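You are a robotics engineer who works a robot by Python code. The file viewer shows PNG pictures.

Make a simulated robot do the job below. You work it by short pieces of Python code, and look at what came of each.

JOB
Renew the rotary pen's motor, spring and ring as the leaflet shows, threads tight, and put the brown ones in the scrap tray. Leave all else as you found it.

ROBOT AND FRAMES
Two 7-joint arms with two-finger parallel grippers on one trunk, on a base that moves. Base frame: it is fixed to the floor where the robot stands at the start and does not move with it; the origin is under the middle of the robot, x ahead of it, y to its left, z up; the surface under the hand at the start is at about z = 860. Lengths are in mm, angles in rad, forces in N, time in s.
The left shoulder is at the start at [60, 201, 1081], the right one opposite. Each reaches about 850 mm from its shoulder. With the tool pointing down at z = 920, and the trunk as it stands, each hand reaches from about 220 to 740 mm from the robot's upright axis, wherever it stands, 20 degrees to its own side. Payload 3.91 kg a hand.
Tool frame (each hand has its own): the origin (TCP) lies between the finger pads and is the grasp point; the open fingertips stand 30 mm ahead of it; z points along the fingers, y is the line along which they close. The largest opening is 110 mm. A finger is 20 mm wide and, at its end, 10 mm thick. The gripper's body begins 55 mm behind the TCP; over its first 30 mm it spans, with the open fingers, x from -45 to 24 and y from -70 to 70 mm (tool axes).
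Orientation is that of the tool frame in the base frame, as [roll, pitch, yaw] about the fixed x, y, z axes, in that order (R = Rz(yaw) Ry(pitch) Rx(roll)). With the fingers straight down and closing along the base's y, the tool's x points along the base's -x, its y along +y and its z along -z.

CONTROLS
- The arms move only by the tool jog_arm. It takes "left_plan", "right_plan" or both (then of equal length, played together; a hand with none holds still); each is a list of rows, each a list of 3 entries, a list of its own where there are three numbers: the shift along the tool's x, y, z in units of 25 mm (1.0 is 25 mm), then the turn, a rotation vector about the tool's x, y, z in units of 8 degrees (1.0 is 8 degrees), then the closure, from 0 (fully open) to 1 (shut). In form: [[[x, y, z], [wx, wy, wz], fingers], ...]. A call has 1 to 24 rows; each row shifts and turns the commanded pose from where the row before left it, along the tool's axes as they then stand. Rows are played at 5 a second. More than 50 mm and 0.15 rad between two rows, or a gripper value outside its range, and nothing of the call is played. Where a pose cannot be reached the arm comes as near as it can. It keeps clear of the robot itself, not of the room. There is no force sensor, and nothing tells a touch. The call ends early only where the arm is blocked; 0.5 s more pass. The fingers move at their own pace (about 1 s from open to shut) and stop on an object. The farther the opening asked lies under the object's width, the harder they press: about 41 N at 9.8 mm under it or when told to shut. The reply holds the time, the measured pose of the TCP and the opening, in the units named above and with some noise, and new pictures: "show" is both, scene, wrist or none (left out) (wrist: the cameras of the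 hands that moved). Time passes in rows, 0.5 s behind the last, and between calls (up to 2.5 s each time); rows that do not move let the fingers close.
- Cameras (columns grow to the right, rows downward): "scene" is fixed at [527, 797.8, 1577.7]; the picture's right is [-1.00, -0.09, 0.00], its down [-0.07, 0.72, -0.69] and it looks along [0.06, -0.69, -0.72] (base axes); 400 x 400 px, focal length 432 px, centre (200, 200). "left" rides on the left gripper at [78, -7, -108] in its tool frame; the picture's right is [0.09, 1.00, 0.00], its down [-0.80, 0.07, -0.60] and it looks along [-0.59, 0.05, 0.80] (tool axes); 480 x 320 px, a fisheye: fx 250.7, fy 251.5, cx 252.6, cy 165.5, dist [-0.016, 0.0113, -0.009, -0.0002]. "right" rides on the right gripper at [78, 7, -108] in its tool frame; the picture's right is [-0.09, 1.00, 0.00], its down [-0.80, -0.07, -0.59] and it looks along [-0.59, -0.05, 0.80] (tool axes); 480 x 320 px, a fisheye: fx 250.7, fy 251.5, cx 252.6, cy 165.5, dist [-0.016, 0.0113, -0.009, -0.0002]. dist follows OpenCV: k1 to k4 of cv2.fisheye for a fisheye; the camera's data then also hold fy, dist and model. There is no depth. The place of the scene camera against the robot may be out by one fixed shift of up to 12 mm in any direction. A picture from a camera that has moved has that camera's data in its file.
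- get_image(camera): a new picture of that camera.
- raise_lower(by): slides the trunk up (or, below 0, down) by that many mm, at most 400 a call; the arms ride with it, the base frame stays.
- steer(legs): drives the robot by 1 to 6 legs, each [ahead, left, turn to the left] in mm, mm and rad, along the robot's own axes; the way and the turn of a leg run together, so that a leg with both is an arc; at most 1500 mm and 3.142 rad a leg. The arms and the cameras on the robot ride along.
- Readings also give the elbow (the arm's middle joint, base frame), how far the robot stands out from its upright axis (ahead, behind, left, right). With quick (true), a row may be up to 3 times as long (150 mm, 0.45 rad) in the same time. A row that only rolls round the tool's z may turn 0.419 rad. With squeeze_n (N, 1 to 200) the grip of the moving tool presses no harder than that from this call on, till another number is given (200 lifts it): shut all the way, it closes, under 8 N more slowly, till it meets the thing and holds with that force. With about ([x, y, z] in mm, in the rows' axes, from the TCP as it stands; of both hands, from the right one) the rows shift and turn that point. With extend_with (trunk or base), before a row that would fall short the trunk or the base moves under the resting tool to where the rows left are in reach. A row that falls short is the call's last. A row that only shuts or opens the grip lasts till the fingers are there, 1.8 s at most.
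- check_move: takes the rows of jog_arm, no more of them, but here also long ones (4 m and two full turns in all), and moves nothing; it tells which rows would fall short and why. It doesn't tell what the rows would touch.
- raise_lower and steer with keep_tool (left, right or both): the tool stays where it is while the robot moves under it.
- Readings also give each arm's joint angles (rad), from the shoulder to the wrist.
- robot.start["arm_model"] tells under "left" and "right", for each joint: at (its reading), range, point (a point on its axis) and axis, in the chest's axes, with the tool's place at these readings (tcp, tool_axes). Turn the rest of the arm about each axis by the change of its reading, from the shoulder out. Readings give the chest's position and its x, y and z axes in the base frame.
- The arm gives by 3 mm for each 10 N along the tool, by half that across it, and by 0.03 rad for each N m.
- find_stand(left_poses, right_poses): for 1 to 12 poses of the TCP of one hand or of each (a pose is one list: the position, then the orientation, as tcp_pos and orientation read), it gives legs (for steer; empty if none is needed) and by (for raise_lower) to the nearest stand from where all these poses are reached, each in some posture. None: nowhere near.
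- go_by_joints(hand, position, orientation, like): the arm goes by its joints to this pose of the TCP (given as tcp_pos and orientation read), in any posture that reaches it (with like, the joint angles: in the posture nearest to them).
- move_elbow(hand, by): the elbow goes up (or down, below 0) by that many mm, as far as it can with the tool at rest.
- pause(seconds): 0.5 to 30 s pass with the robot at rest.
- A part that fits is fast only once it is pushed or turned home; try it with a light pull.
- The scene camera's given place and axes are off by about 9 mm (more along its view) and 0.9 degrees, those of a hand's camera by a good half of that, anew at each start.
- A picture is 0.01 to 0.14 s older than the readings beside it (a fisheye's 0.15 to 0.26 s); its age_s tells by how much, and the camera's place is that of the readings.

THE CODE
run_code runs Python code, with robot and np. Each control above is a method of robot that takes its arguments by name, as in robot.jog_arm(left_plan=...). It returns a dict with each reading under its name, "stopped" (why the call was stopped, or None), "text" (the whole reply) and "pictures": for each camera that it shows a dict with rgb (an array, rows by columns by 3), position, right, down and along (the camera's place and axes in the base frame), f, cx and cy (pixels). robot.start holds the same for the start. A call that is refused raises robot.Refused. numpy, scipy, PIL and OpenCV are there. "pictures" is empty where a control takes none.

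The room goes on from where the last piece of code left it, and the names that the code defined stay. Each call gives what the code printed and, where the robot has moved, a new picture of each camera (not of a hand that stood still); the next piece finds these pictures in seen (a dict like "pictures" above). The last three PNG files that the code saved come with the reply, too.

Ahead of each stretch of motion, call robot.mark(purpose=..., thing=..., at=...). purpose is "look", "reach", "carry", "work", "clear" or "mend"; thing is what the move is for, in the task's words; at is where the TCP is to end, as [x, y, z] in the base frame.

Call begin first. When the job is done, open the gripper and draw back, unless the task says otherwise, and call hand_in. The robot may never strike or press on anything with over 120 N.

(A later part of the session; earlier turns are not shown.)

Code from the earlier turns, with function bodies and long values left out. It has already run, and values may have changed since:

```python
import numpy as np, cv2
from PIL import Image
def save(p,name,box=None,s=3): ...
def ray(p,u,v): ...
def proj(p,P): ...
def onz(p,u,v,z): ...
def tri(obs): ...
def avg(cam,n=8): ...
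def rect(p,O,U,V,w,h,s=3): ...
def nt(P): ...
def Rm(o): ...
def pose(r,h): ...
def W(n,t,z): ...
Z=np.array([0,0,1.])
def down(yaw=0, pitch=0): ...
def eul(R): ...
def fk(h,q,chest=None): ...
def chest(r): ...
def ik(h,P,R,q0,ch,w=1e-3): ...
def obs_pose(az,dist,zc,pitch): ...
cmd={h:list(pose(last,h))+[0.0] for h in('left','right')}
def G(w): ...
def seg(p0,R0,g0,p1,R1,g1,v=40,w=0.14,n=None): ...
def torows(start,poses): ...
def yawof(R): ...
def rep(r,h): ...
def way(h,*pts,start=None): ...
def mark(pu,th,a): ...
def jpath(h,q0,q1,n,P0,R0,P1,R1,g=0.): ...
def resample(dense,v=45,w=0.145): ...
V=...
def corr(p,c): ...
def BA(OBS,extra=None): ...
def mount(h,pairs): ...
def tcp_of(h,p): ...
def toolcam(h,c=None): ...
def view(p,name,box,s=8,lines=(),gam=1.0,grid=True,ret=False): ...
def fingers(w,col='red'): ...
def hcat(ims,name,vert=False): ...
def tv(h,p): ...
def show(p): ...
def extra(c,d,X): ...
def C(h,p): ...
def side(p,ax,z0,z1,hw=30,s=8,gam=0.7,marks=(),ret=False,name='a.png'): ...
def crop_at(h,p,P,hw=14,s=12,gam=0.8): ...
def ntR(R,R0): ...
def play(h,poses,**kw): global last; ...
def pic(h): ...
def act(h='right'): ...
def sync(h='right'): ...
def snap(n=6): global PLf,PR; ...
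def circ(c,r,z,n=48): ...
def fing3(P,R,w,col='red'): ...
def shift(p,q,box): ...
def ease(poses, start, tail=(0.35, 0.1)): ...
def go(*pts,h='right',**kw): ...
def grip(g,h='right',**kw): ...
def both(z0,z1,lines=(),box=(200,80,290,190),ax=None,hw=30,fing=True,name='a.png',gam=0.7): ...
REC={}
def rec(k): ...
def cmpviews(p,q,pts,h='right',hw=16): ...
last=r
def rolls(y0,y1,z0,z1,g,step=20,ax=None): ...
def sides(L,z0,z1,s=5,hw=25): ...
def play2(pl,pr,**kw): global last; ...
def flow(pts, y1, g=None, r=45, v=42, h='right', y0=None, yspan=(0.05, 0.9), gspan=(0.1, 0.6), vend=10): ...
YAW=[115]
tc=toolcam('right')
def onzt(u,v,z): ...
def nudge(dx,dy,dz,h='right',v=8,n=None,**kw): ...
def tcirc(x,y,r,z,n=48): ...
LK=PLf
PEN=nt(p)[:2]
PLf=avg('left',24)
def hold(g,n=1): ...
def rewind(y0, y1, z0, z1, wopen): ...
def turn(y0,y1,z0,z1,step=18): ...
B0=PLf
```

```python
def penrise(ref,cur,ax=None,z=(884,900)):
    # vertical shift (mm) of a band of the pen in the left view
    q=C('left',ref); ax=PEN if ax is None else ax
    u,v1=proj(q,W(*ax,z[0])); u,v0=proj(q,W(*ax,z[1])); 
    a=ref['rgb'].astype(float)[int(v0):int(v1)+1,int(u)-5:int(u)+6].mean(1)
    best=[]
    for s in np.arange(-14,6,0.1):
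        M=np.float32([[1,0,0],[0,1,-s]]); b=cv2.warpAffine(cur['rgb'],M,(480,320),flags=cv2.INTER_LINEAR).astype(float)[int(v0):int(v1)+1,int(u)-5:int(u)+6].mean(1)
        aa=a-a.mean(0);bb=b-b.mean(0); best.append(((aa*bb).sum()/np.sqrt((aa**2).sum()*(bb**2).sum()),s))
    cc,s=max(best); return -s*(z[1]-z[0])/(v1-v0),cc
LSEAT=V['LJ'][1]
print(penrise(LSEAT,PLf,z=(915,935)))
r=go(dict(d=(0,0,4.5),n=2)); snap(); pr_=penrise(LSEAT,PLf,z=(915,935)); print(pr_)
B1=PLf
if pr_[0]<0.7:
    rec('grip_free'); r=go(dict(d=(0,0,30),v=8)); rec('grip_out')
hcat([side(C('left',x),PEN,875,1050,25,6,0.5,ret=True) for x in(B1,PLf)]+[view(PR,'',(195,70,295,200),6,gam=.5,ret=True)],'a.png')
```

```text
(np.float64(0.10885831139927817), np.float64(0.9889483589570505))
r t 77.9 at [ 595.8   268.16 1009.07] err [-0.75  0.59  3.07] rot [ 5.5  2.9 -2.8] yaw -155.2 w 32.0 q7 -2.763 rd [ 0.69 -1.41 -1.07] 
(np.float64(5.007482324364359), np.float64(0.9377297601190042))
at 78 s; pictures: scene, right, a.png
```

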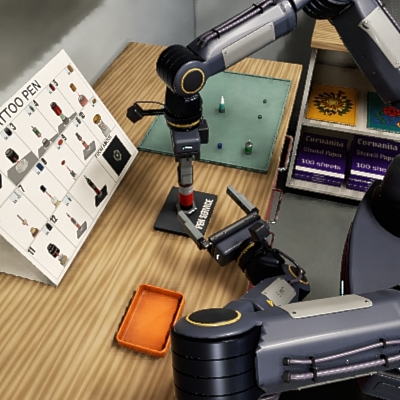

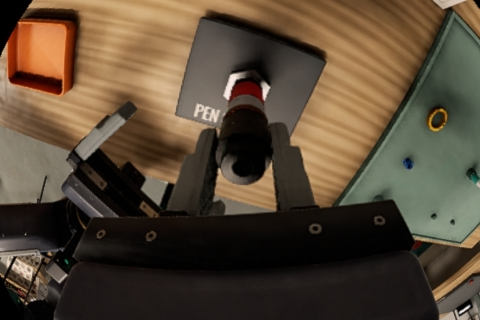

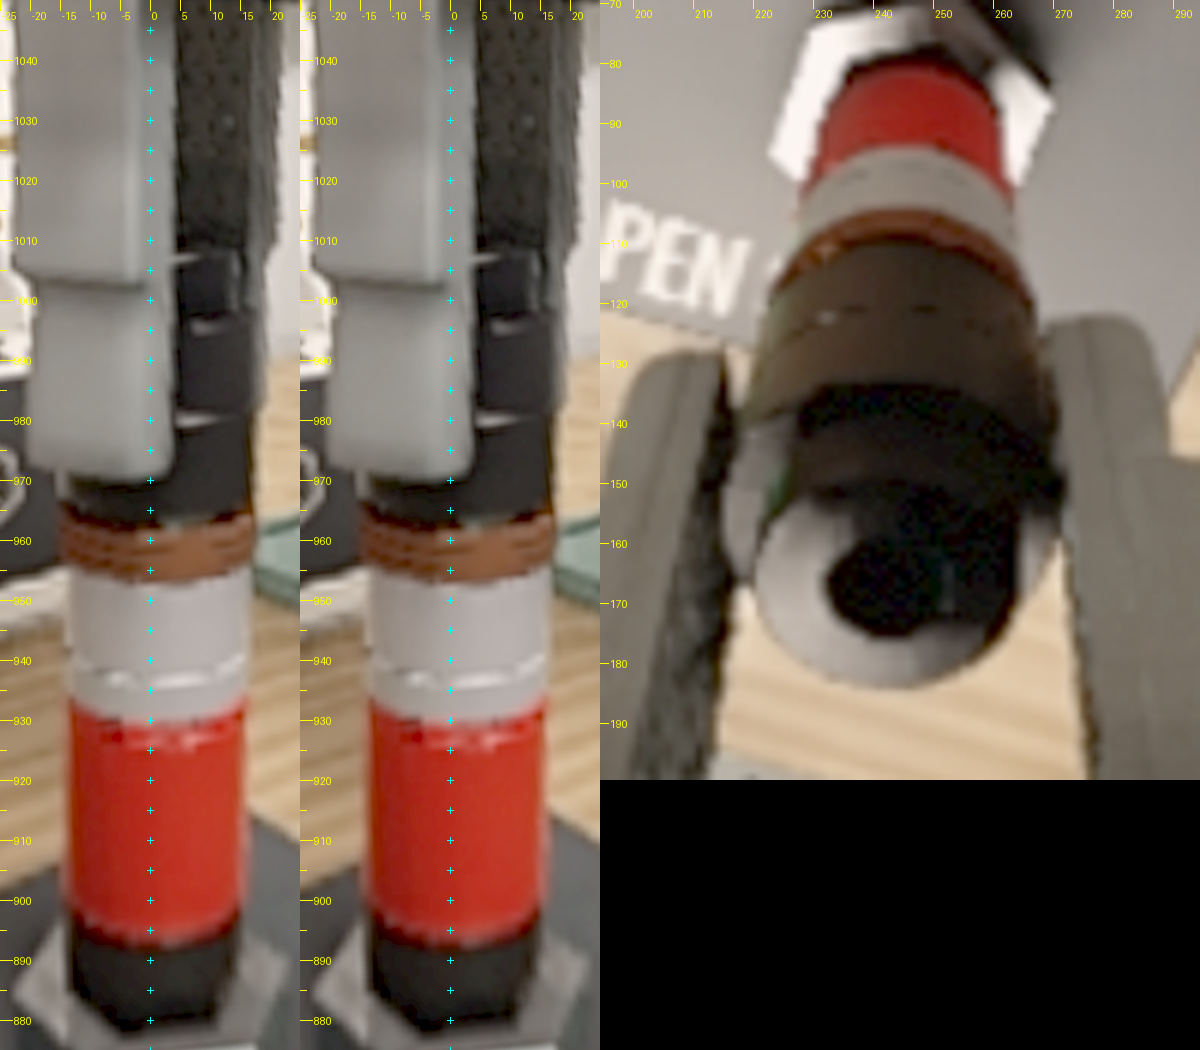

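```python
r=play('right',[(W(*PEN,1003),down(205),1.),(W(*PEN,1001.5),down(205),1.),(W(*PEN,1001.3),down(205),1.)]+rewind(205,-150,1001.3,1000,42))
snap(); B0=PLf
r=play('right',turn(-150,205,1000,1005))
snap(); print(penrise(LSEAT,B0,z=(915,935)),penrise(LSEAT,PLf,z=(915,935)))
hcat([side(C('left',x),PEN,875,1012,22,7,0.5,ret=True) for x in(V['LJ'][1],B0,PLf)],'a.png')
```

```text
r t 83.6 at [ 595.37  267.84 1002.94] err [-1.18  0.27  2.94] rot [ 2.6 -1.1 -3.9] yaw -150.2 w 32.1 q7 2.773 rd [ 1.44 -1.75  0.36] 
r t 88.3 at [ 596.64  266.38 1005.5 ] err [ 0.09 -1.19  0.5 ] rot [ 3.1  1.1 -3.9] yaw -155.2 w 32.1 q7 -2.759 rd [-1.17  0.39  0.1 ] 
(np.float64(5.414393767428087e-14), np.float64(0.9864065401097433)) (np.float64(4.027757521771343), np.float64(0.9459785350535916))
at 88 s; pictures: scene, a.png
```

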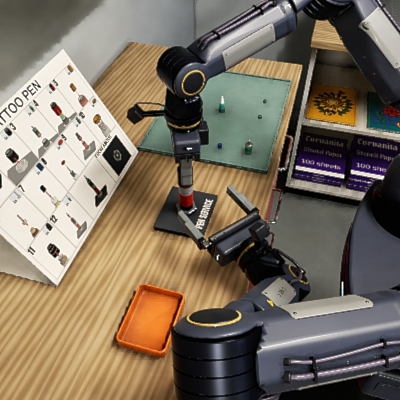

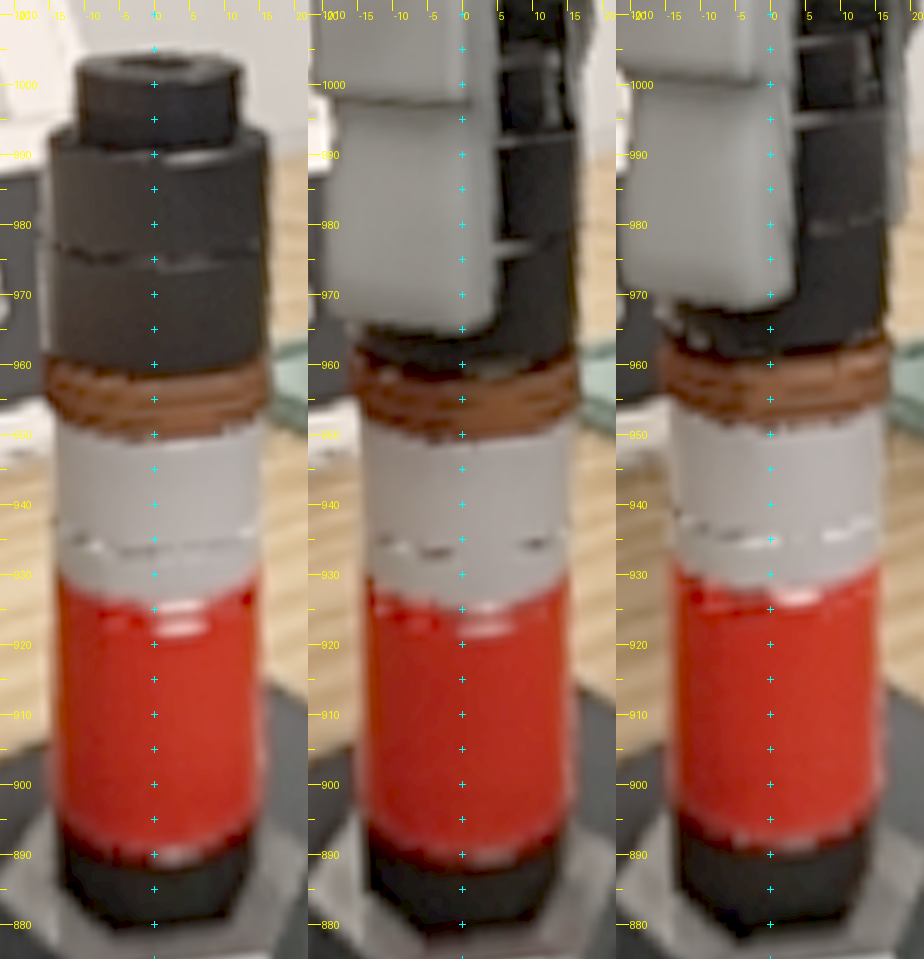

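```python
def rectside(p,ax,z0,z1,hw,s=5):
    A=W(ax[0],ax[1],0); d=A-p['position']; d[2]=0; d/=np.linalg.norm(d); U=np.cross(d,Z)
    xs=np.arange(-hw*s,hw*s+1)/s; zs=z0+np.arange((z1-z0)*s+1)/s; a,b=np.meshgrid(xs,zs)
    uv=proj(p,A+a[...,None]*U+b[...,None]*Z).astype(np.float32)
    return cv2.remap(p['rgb'].astype(np.float32),uv[...,0],uv[...,1],cv2.INTER_CUBIC),xs,zs
def redbot(p):
    im,xs,zs=rectside(C('left',p),PEN,880,915,10); m=(np.abs(xs+6)<4)|(xs>8.5); pr=im[:,m,0].mean(1); hi=np.median(pr[zs>905]); lo=pr[zs<887].min()
    i=np.where((pr<(hi+lo)/2)&(zs<905))[0][-1]; return zs[i]+0.2*((hi+lo)/2-pr[i])/(pr[i+1]-pr[i])
RB0=redbot(LSEAT); print(RB0,[round(redbot(x)-RB0,2) for x in(LK,B0,B1,PLf)])
def seat(z,dz,y): return [(W(*PEN,z-dz*.6),down(y),1.),(W(*PEN,z-dz),down(y),1.),(W(*PEN,z-dz),down(y),1.)]
r=play('right',seat(1005,2.7,205)+rewind(205,-150,1002.3,1001,42))
snap(); B0=PLf
r=play('right',turn(-150,205,1001,1006,step=21))
snap(); print(redbot(B0)-RB0,redbot(PLf)-RB0)
hcat([side(C('left',x),PEN,875,1012,22,7,0.5,ret=True) for x in(V['LJ'][1],B0,PLf)],'a.png')
```

```text
891.2499329864979 [np.float64(-0.35), np.float64(-0.41), np.float64(3.34), np.float64(1.45)]
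r t 93.9 at [ 596.61  266.61 1002.46] err [ 0.06 -0.95  1.46] rot [2.2 1.9 3.1] yaw -149.8 w 32.3 q7 2.765 rd [0.1  1.19 0.14] 
r t 97.9 at [ 595.37  267.54 1007.56] err [-1.18 -0.02  1.56] rot [ 2.8 -0.9 -1.7] yaw -155.1 w 32.3 q7 -2.758 rd [ 0.23 -0.34 -1.26] 
-0.4781816810369719 -0.4091898404062704
at 98 s; pictures: scene, a.png
```

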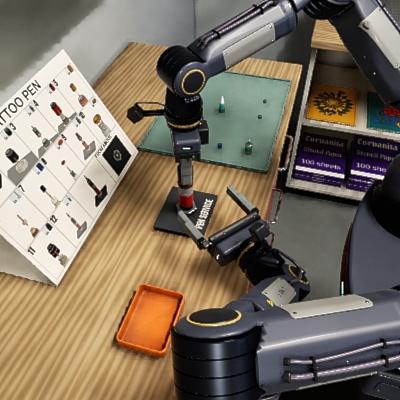

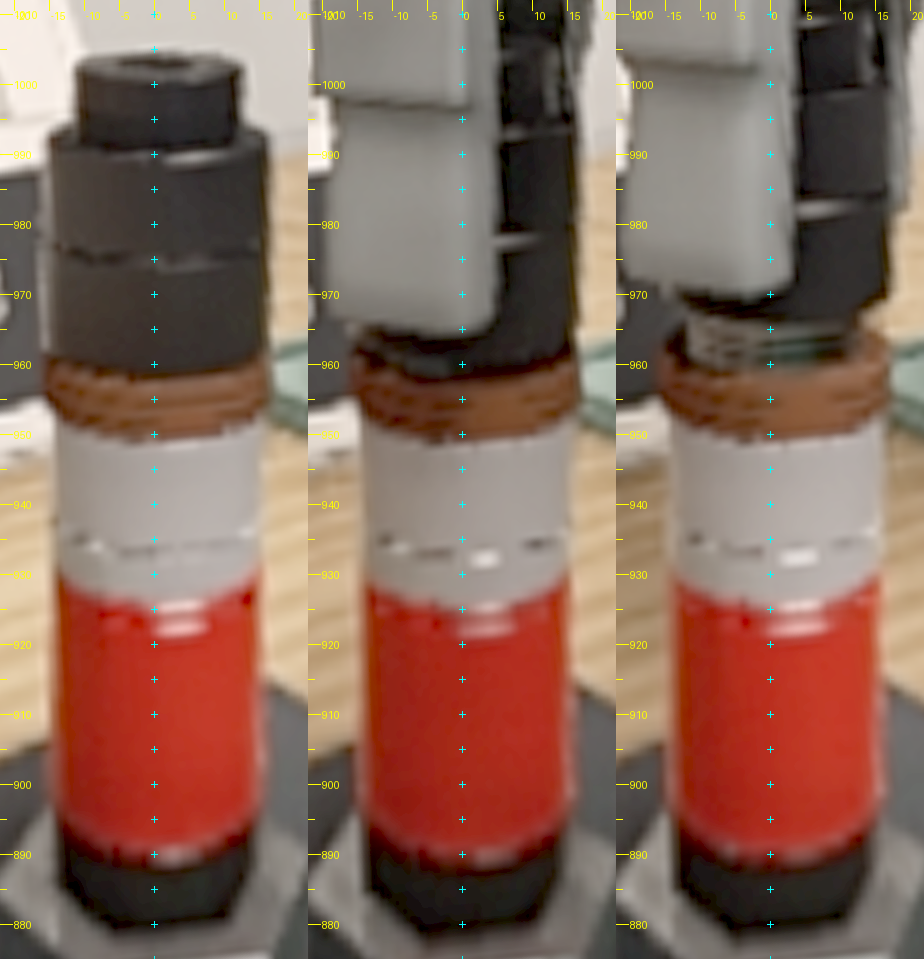

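```python
rec('grip_free')
mark('carry','grip',(*PEN,1040))
r=go(dict(d=(0,0,34),v=9)); rec('grip_out')
hcat([side(C('left',PLf),PEN,915,1045,25,8,0.55,ret=True),view(PR,'',(200,70,290,200),8,gam=.5,ret=True)],'a.png')
```

```text
r t 100.0 at [ 596.15  266.97 1040.22] err [-0.4  -0.6   0.22] rot [ 3.5 -2.5 -2.5] yaw -155.1 w 32.3 q7 -2.78 rd [0.06 0.23 0.48]
at 100 s; pictures: scene, right, a.png
```

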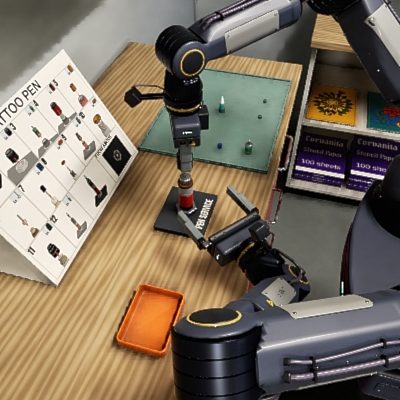

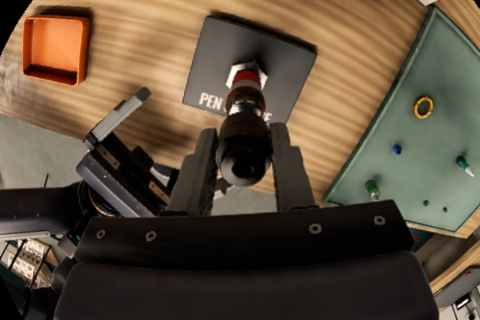

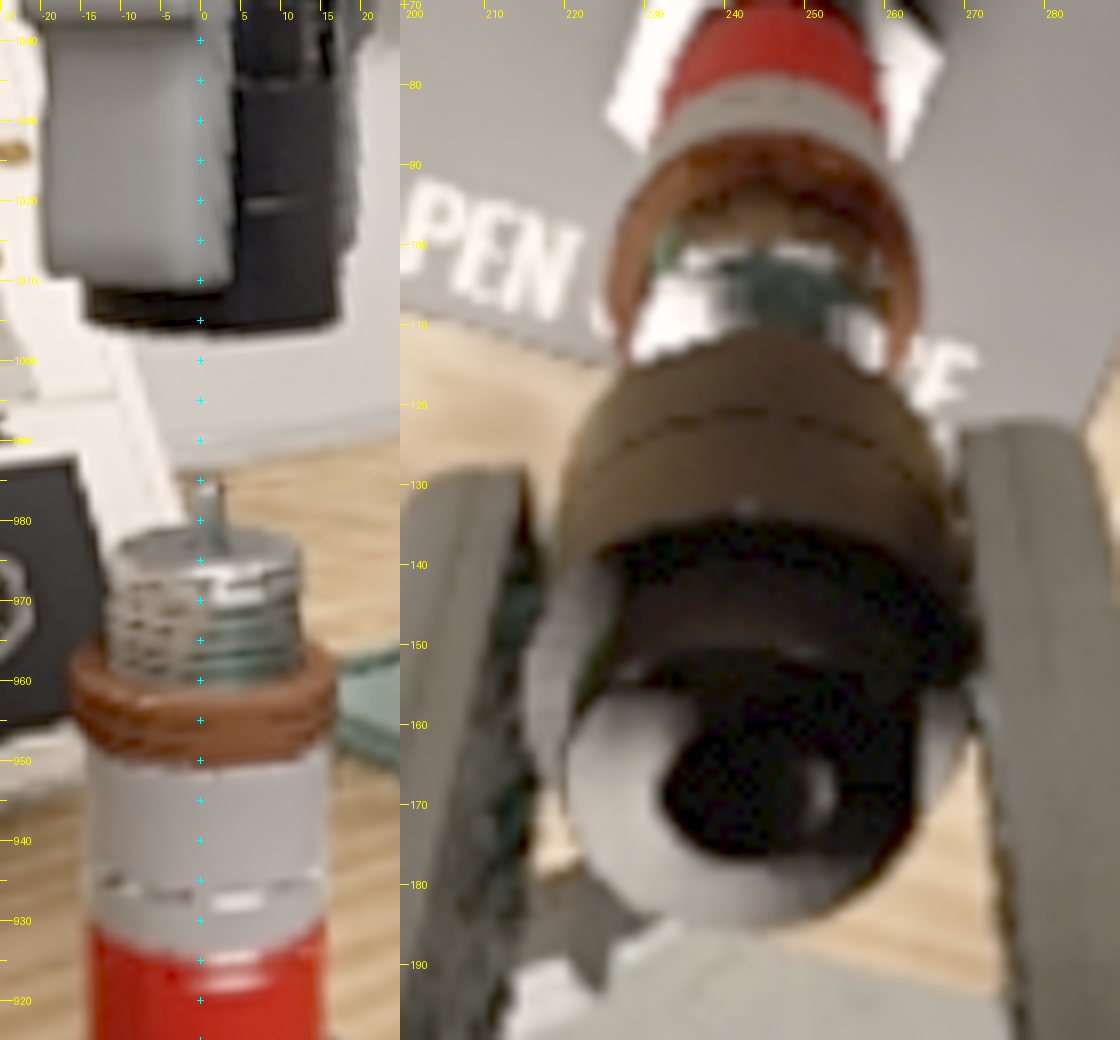

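```python
mark('carry','grip',(690,-55,900))
r=play('right',flow([(600,255,1050),(690,-55,985),(690,-55,900.3)],110,r=70,vend=5))
rec('grip_park')
hcat([side(C('left',PLf),(690,-55),850,930,30,9,0.8,ret=True),view(PR,'',(200,90,290,200),7,gam=.6,ret=True),view(REC['grip_out']['R'],'',(200,90,290,200),7,gam=.6,ret=True)],'a.png')
```

```text
r t 103.3 at [690.74 -57.17 904.65] err [ 0.76 -2.17  4.35] rot [ 4.3 -3.8 -3.2] yaw 109.8 w 31.3 q7 -1.955 rd [-0.71  0.27 -0.85]
at 103 s; pictures: scene, right, a.png
```

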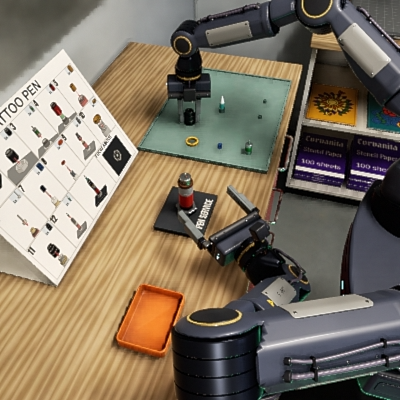

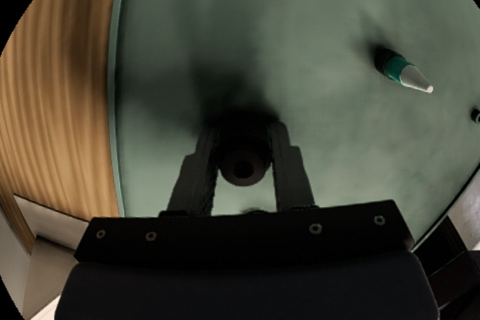

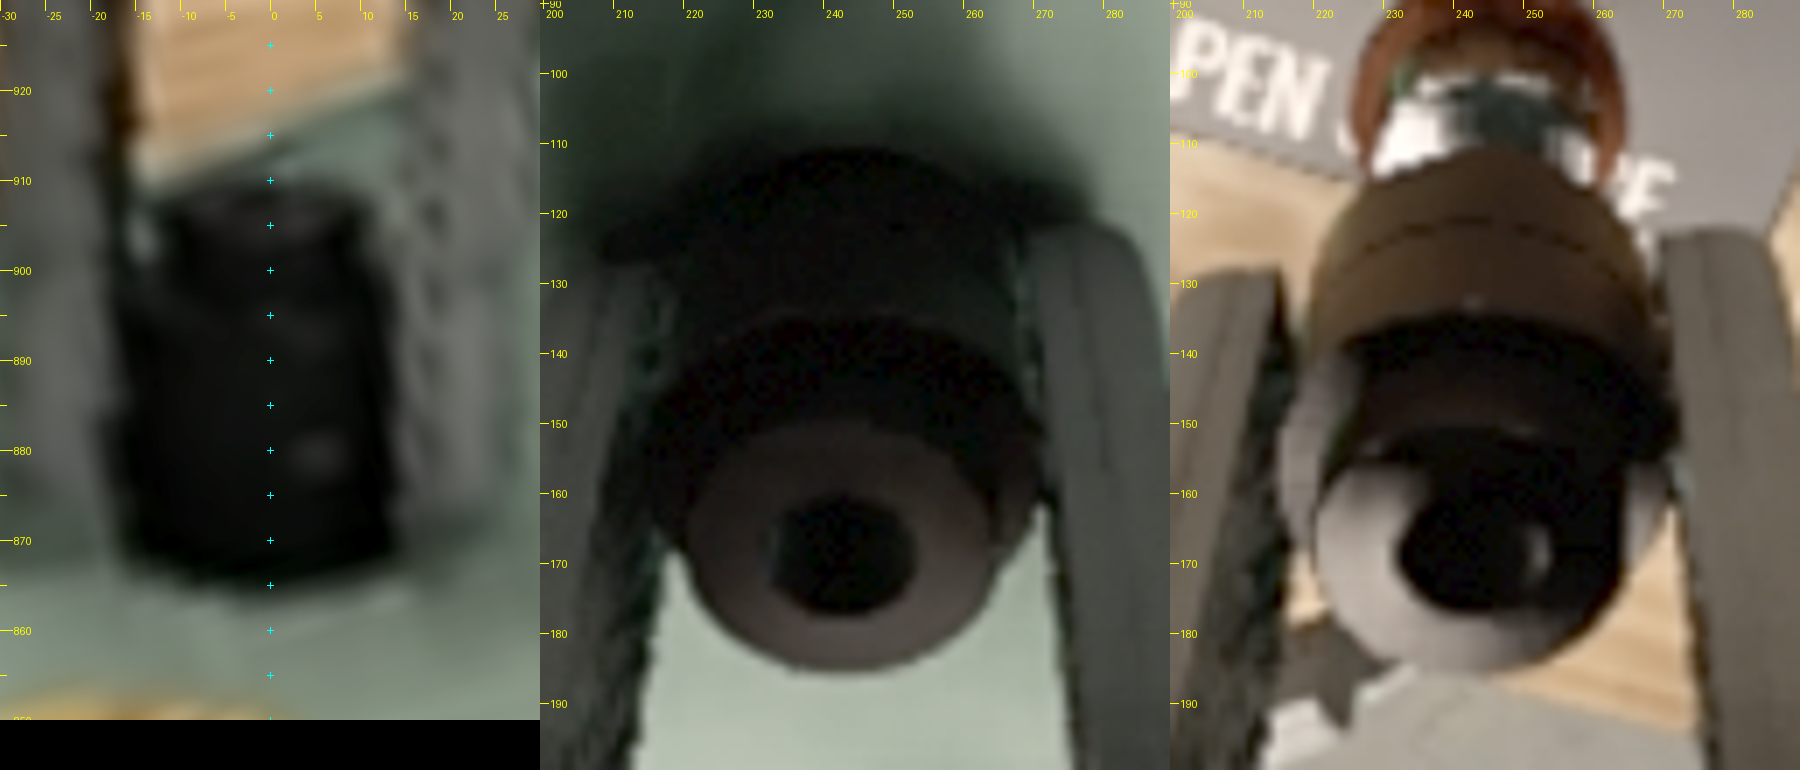

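```python
mark('clear','grip',(690,-55,960))
r=play('right',[(cmd['right'][0]+[0,0,1.],cmd['right'][1],1.0),(cmd['right'][0]+[0,0,1.],cmd['right'][1],G(48))]); rec('grip_rel')
mark('reach','brown ring',(*PEN,984))
r=play('right',flow([(690,-55,1000),(*PEN,1055),(*PEN,984)],10,r=55,yspan=(0.15,0.88)))
snap(); V['RN']=('right',PR)
both(925,1015,[(circ(PEN,12,976.5),'yellow'),(circ(PEN,16.5,962),'yellow'),([W(*PEN,985)],'red')],box=(195,90,295,190),hw=40,gam=.6)
```

```text
r t 104.8 at [689.44 -56.36 901.6 ] err [-0.54 -1.37  0.3 ] rot [ 3.1 -1.8 -4.3] yaw 109.8 w 47.6 q7 -1.951 rd [-0.24 -0.98 -0.7 ] 
r t 109.4 at [596.61 266.8  984.02] err [ 0.06 -0.76  0.02] rot [ 2.3 -5.1  1.5] yaw 10.1 w 47.6 q7 0.394 rd [-1.23  0.46  1.08]
at 109 s; pictures: scene, right, a.png
```

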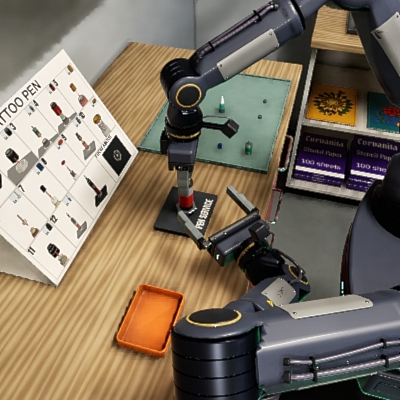

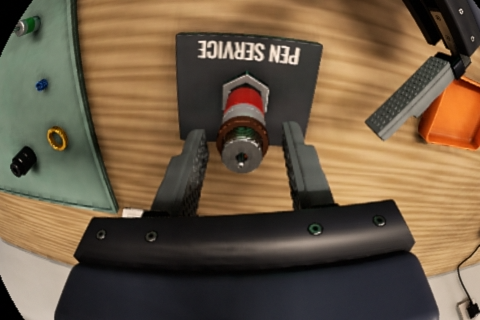

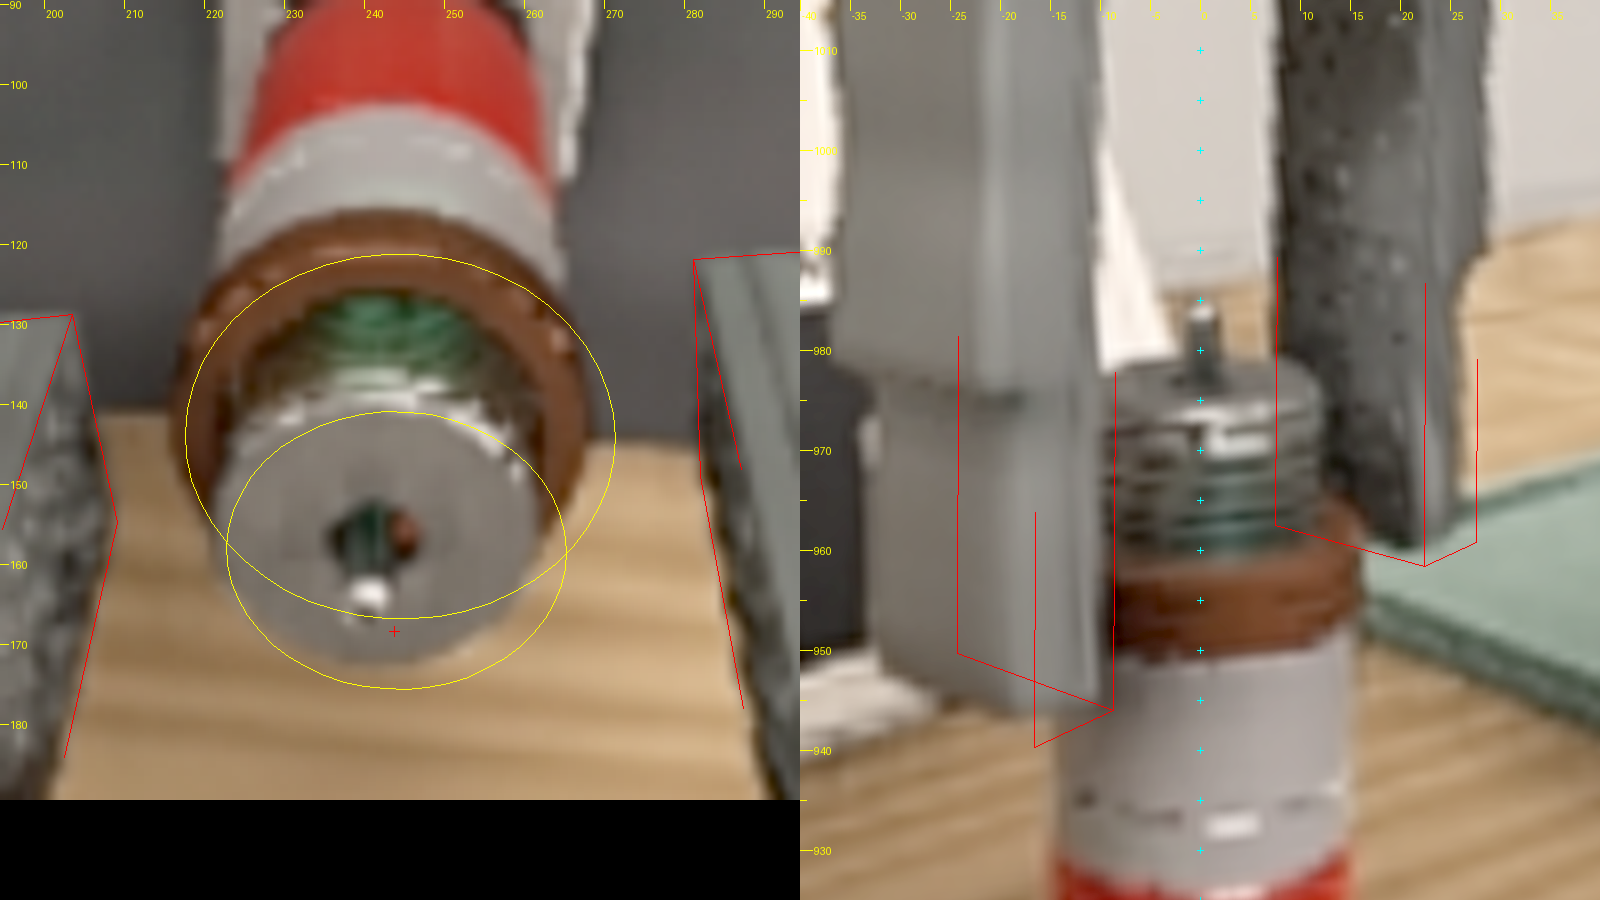

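```python
print([proj(tc,(0,0,z)) for z in(0,8,22,30,45)])
p=cmd['right'][0]-0.5*cmd['right'][1][:,1]-0.8*Z
mark('work','brown ring',(*PEN,1015))
r=play('right',[(p,cmd['right'][1],G(44)),(p,cmd['right'][1],1.0)],squeeze_n=15)
rec('ring_grip')
r=go(dict(d=(0,0,5),n=2)); snap(); print(redbot(PLf)-RB0)
hcat([side(C('left',x),PEN,915,1000,25,9,0.6,ret=True) for x in(REC['ring_grip']['L'],PLf)]+[view(PR,'',(200,90,290,190),7,gam=.6,ret=True)],'a.png')
```

```text
[array([242.39, 167.26]), array([242.75, 158.72]), array([243.33, 145.53]), array([243.62, 138.87]), array([244.13, 127.81])]
r t 111.4 at [597.76 266.43 983.47] err [ 1.12 -0.64  0.27] rot [0.1 0.4 1.1] yaw 10.1 w 31.9 q7 0.393 rd [-0.89 -0.13  0.13] 
r t 112.3 at [596.77 267.63 989.2 ] err [0.14 0.56 1.  ] rot [ 0.1 -6.4  2.2] yaw 10.1 w 31.9 q7 0.393 rd [-1.29 -0.35 -0.2 ] 
-0.24169003199790495
at 112 s; pictures: scene, right, a.png
```

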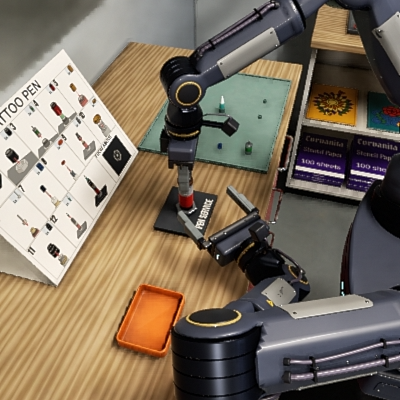

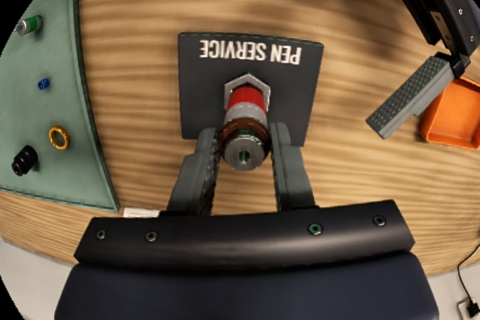

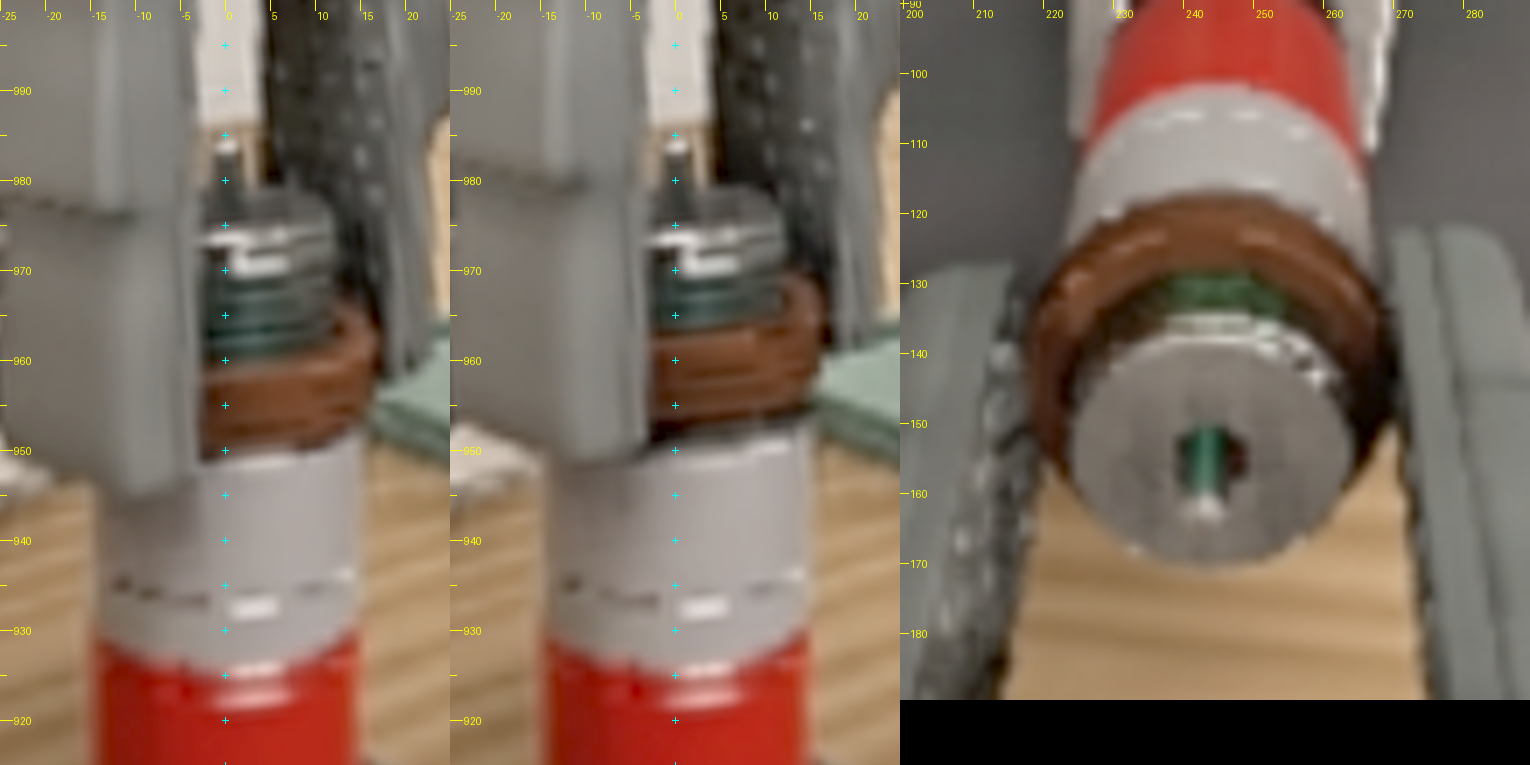

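```python
ims=[]
for k in('RE','RC','LB','LC'):
    h,p=V[k]; q=C(h,p); u,v=proj(q,W(570,510,875)); ims.append(view(q,'',(u-45,v-40,u+45,v+40),8,(),1,True,True))
hcat(ims[:2],'t1.png');hcat(ims[2:],'t2.png');hcat([Image.open('t1.png'),Image.open('t2.png')],'a.png',True)
import os; os.remove('t1.png');os.remove('t2.png')
```

```text
at 112 s; pictures: a.png
```

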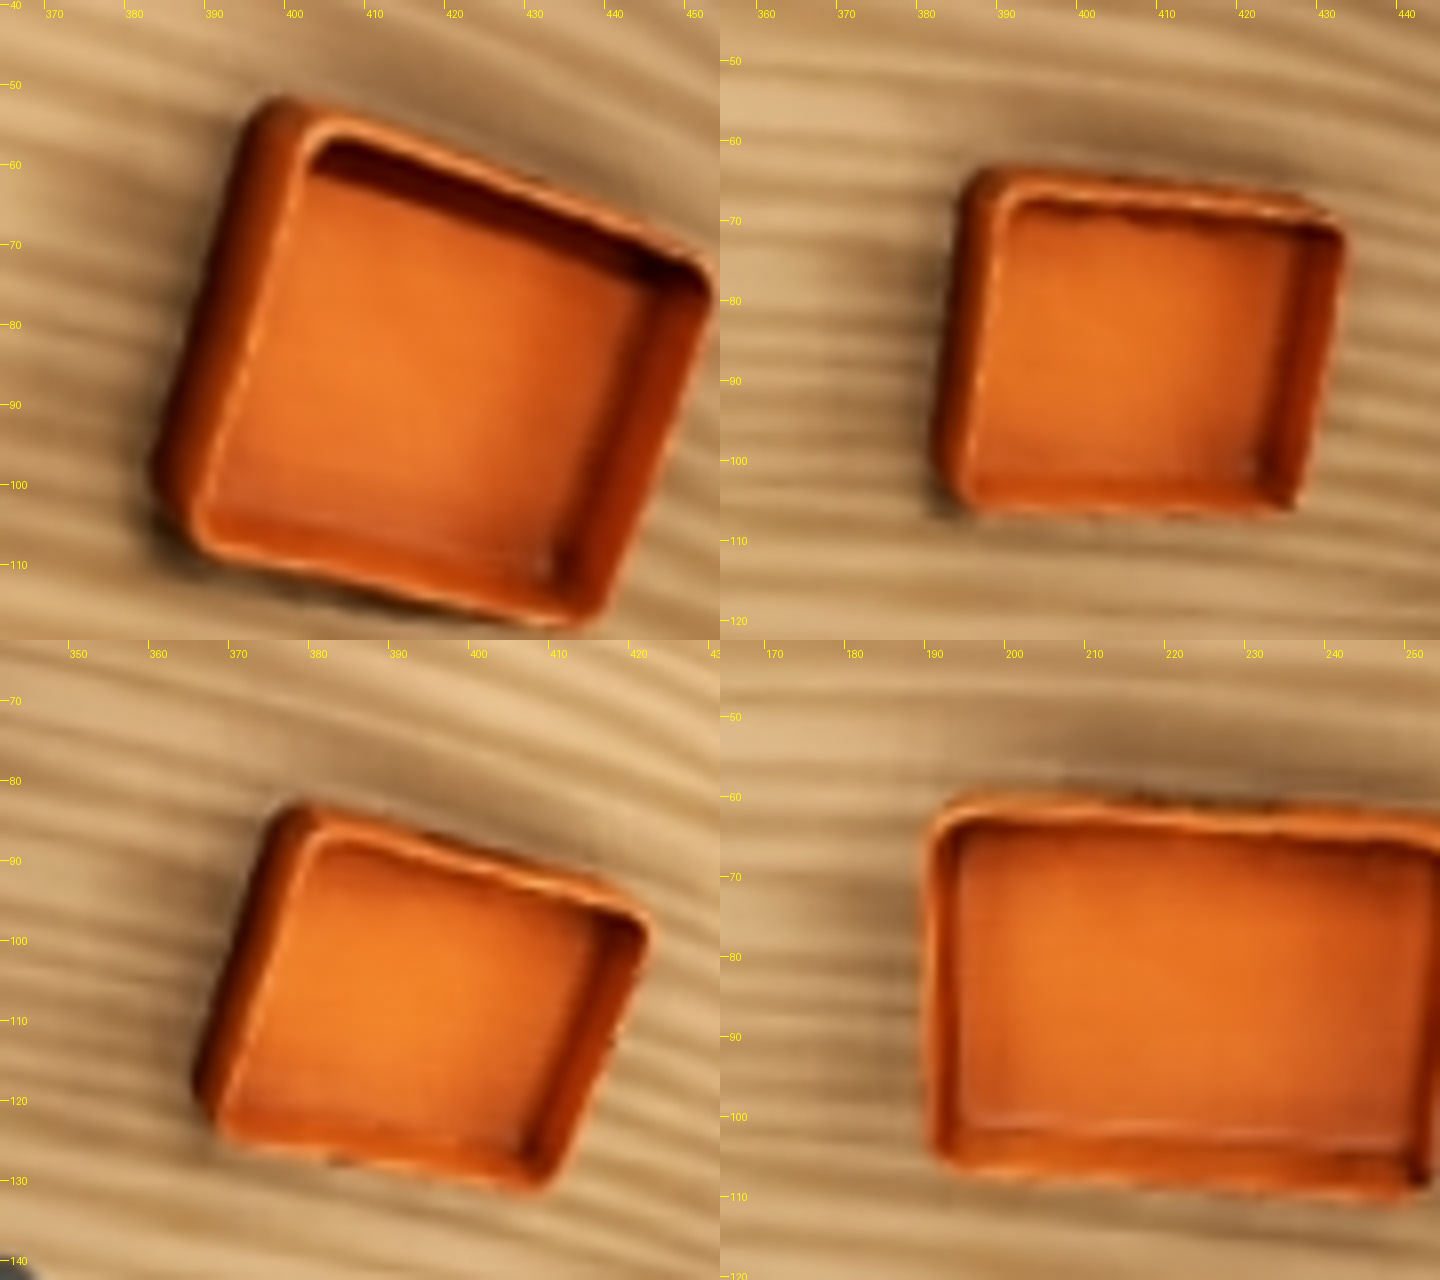

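```python
cs={'RE':[(404,54),(456,73),(437,119),(387,107)],'RC':[(390.5,65.5),(435,69),(427,107),(385,106)],'LB':[(381.5,85),(424.5,95.5),(409.5,132.5),(367.5,124)],'LC':[(191,61),(259,64.5),(255,111),(191,107)]}
for i in range(4):
    Xx,res=tri([(C(*V[k]),*cs[k][i]) for k in cs]); print(nt(Xx),np.abs(res).max())
ch=chest(last)
q,e=ik('right',W(557,545,896),down(-90),np.array(last['right_joint angles']),ch); print(q,e,[nt(x) for x in fk('right',q,ch)[2][3:6]])
print([nt(x) for x in fk('left',last['left_joint angles'],ch)[2][3:7]])
```

```text
[530.91 475.88 884.9 ] 1.4908964365788506
[529.76 593.39 884.52] 1.0434266543183668
[622.86 595.43 878.19] 1.4863989381424574
[619.17 474.53 883.44] 1.0488771039899802
[-0.85  1.42 -0.23  0.77 -0.02  1.2   2.37] 0.00016525894189074297 [array([ 354.24,  336.31, 1213.69]), array([ 419.09,  403.01, 1177.66]), array([ 556.95,  544.9 , 1101.  ])]
[array([ 422.69,  686.29, 1128.57]), array([ 402.42,  610.84, 1066.53]), array([359.26, 450.38, 934.64]), array([414.04, 407.4 , 941.82])]
at 112 s; pictures: none, as the robot has not moved
```

```python
mark('carry','brown ring',(570,542,895))
r=go(dict(d=(0,0,22),v=8)); rec('ring_out')
pr=flow([(*PEN,1050),(570,542,1040),(570,542,895.5)],-90,r=45,yspan=(0.1,0.75),vend=6)
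print(robot.check_move(right_plan=torows(cmd['right'],pr)[:24])['text'],len(pr))
r=play('right',pr); snap()
```

```text
r t 113.5 at [ 596.92  267.42 1010.71] err [0.29 0.35 0.51] rot [ 0.6 -6.4  2.3] yaw 10.1 w 31.9 q7 0.386 rd [-0.72 -1.95  0.39] 
every row is in reach 21
r t 117.8 at [569.59 541.46 898.1 ] err [-0.39 -0.53  2.6 ] rot [ 3.5 -4.4 -0.8] yaw -90.0 w 31.9 q7 2.342 rd [ 0.61  0.5  -0.9 ]
at 118 s; pictures: scene, right
```

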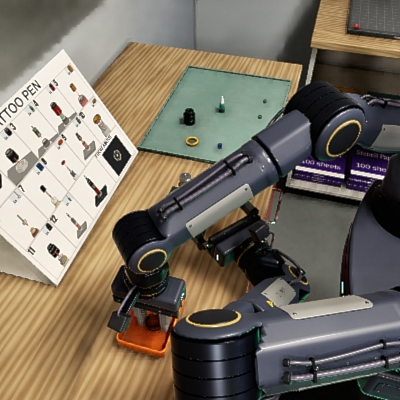

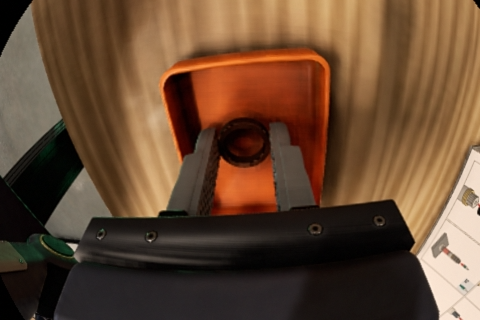

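```python
mark('clear','brown ring',(570,542,960))
c=cmd['right']; r=play('right',[(c[0]-2*Z,c[1],1.0),(c[0]-2*Z,c[1],1.0),(c[0]-2*Z,c[1],G(41))]); rec('oldring_rel')
mark('reach','silver head',(*PEN,964))
r=play('right',flow([(570,542,1045),(*PEN,1055),(*PEN,964)],-150,g=G(46),r=45,yspan=(0.25,0.85),gspan=(0.3,0)),squeeze_n=200)
snap(); V['RO']=('right',PR)
def tboth(z0,z1,lines=(),box=(200,80,290,190),hw=30,name='a.png',gam=0.6,s=8):
    a=view(tv('right',PR),'',box,s,list(lines),gam,ret=True)
    b=side(C('left',PLf),PEN,z0,z1,hw,max(5,min(14,int(900/(z1-z0)))),gam,ret=True)
    hcat([a,b],name)
tboth(905,995,[(tcirc(0,0,12,965-976.5),'yellow'),(tcirc(0,0,15,965-954),'yellow')],box=(200,100,290,205),hw=35)
```

```text
r t 118.9 at [570.51 542.28 894.49] err [0.53 0.29 0.99] rot [ 0.  -1.6  0.5] yaw -90.0 w 41.3 q7 2.342 rd [-1.07  0.56 -0.39] 
r t 122.4 at [596.86 266.94 965.3 ] err [ 0.31 -0.62  1.3 ] rot [ 4.3 -0.9  1.6] yaw -149.9 w 46.2 q7 2.841 rd [ 0.33  0.43 -0.4 ]
at 122 s; pictures: scene, right, a.png
```

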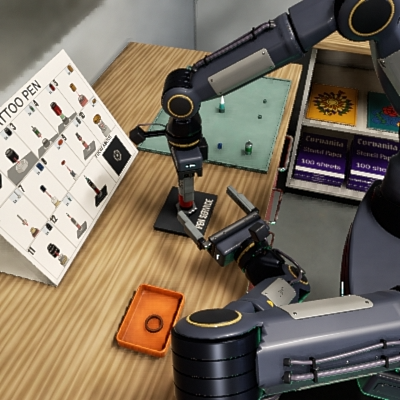

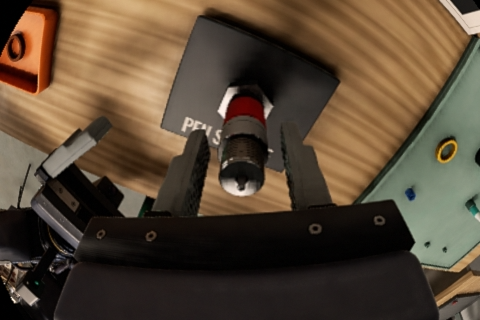

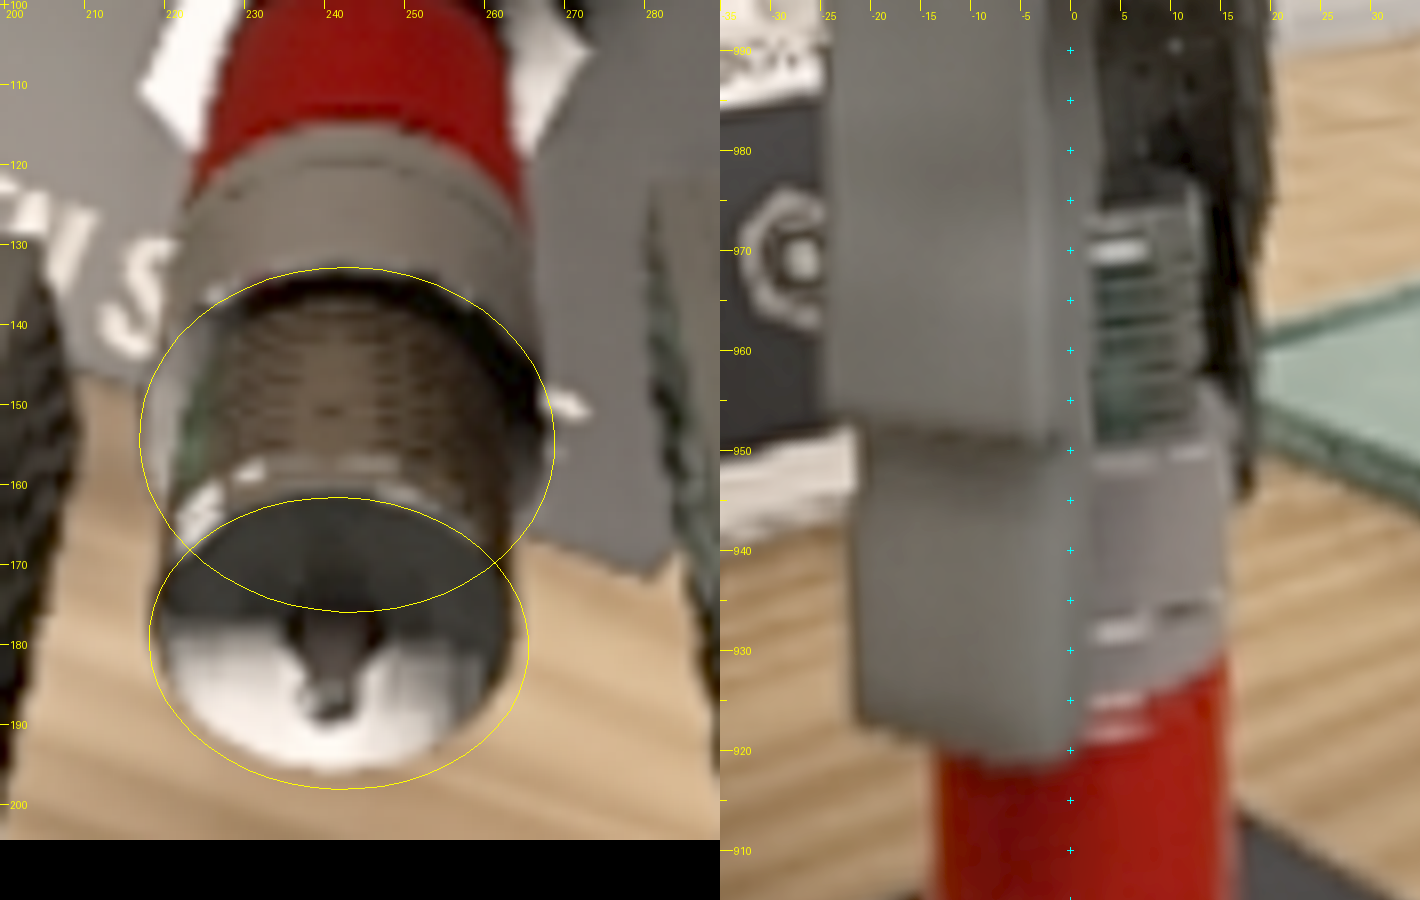

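```python
mark('work','silver head',(*PEN,967))
r=grip(1.0); rec('head_grip')
r=play('right',turn(-150,205,964,966,step=18))
snap(); V['RP']=('right',PR); print(redbot(PLf)-RB0)
hcat([side(C('left',x),PEN,875,990,22,8,0.5,ret=True) for x in(REC['head_grip']['L'],PLf)],'a.png')
```

```text
r t 123.6 at [595.66 266.73 965.88] err [-0.89 -0.84  1.88] rot [4.4 3.1 1.5] yaw -149.9 w 29.4 q7 2.841 rd [ 0.12  0.6  -0.88] 
r t 128.3 at [596.64 267.04 966.24] err [ 0.09 -0.53  0.24] rot [ 2.3  2.7 -4.1] yaw -155.2 w 29.4 q7 -2.676 rd [-0.12  0.12 -0.24] 
0.17387682646506164
at 128 s; pictures: scene, right, a.png
```

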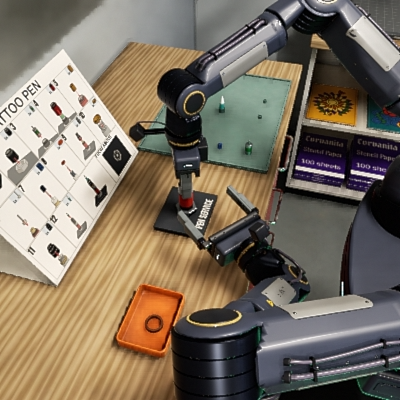

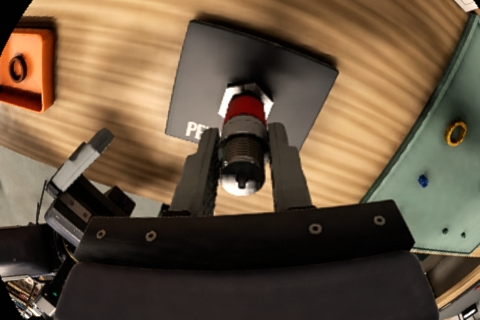

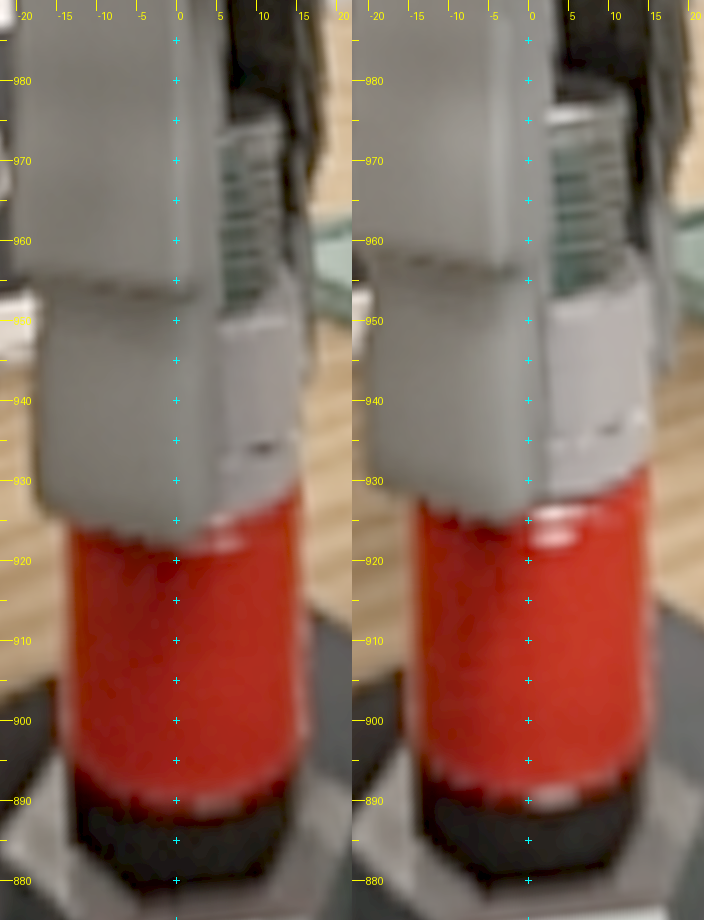

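```python
RB0=redbot(REC['head_grip']['L'])
def stroke(zg,rise=4.0,wopen=40):
    z=nt(cmd['right'][0])[2]; hang=max(0,redbot(PLf)-RB0)
    dz=hang+1.0
    r=play('right',seat(z,dz,205)+rewind(205,-150,z-dz,zg,wopen))
    snap(4); b0=PLf; h0=redbot(PLf)-RB0
    r=play('right',turn(-150,205,zg,zg+rise,step=21)); snap()
    h=redbot(PLf)-RB0; print('hang before',h0,'after',h); return b0,h
B0,h=stroke(965,4.5)
hcat([side(C('left',x),PEN,875,990,22,8,0.5,ret=True) for x in(REC['head_grip']['L'],B0,PLf)],'a.png')
```

```text
r t 134.2 at [595.26 266.35 965.42] err [-1.29 -1.21  0.42] rot [ 3.6  0.5 -4.2] yaw -150.2 w 29.4 q7 2.838 rd [0.08 0.6  0.98] 
r t 138.3 at [596.93 266.71 971.36] err [ 0.38 -0.85  1.86] rot [ 4.5  1.1 -3. ] yaw -155.2 w 29.4 q7 -2.681 rd [-2.13 -0.16 -0.86] 
hang before 0.8862652286886714 after 4.9669768288731575
at 138 s; pictures: scene, right, a.png
```

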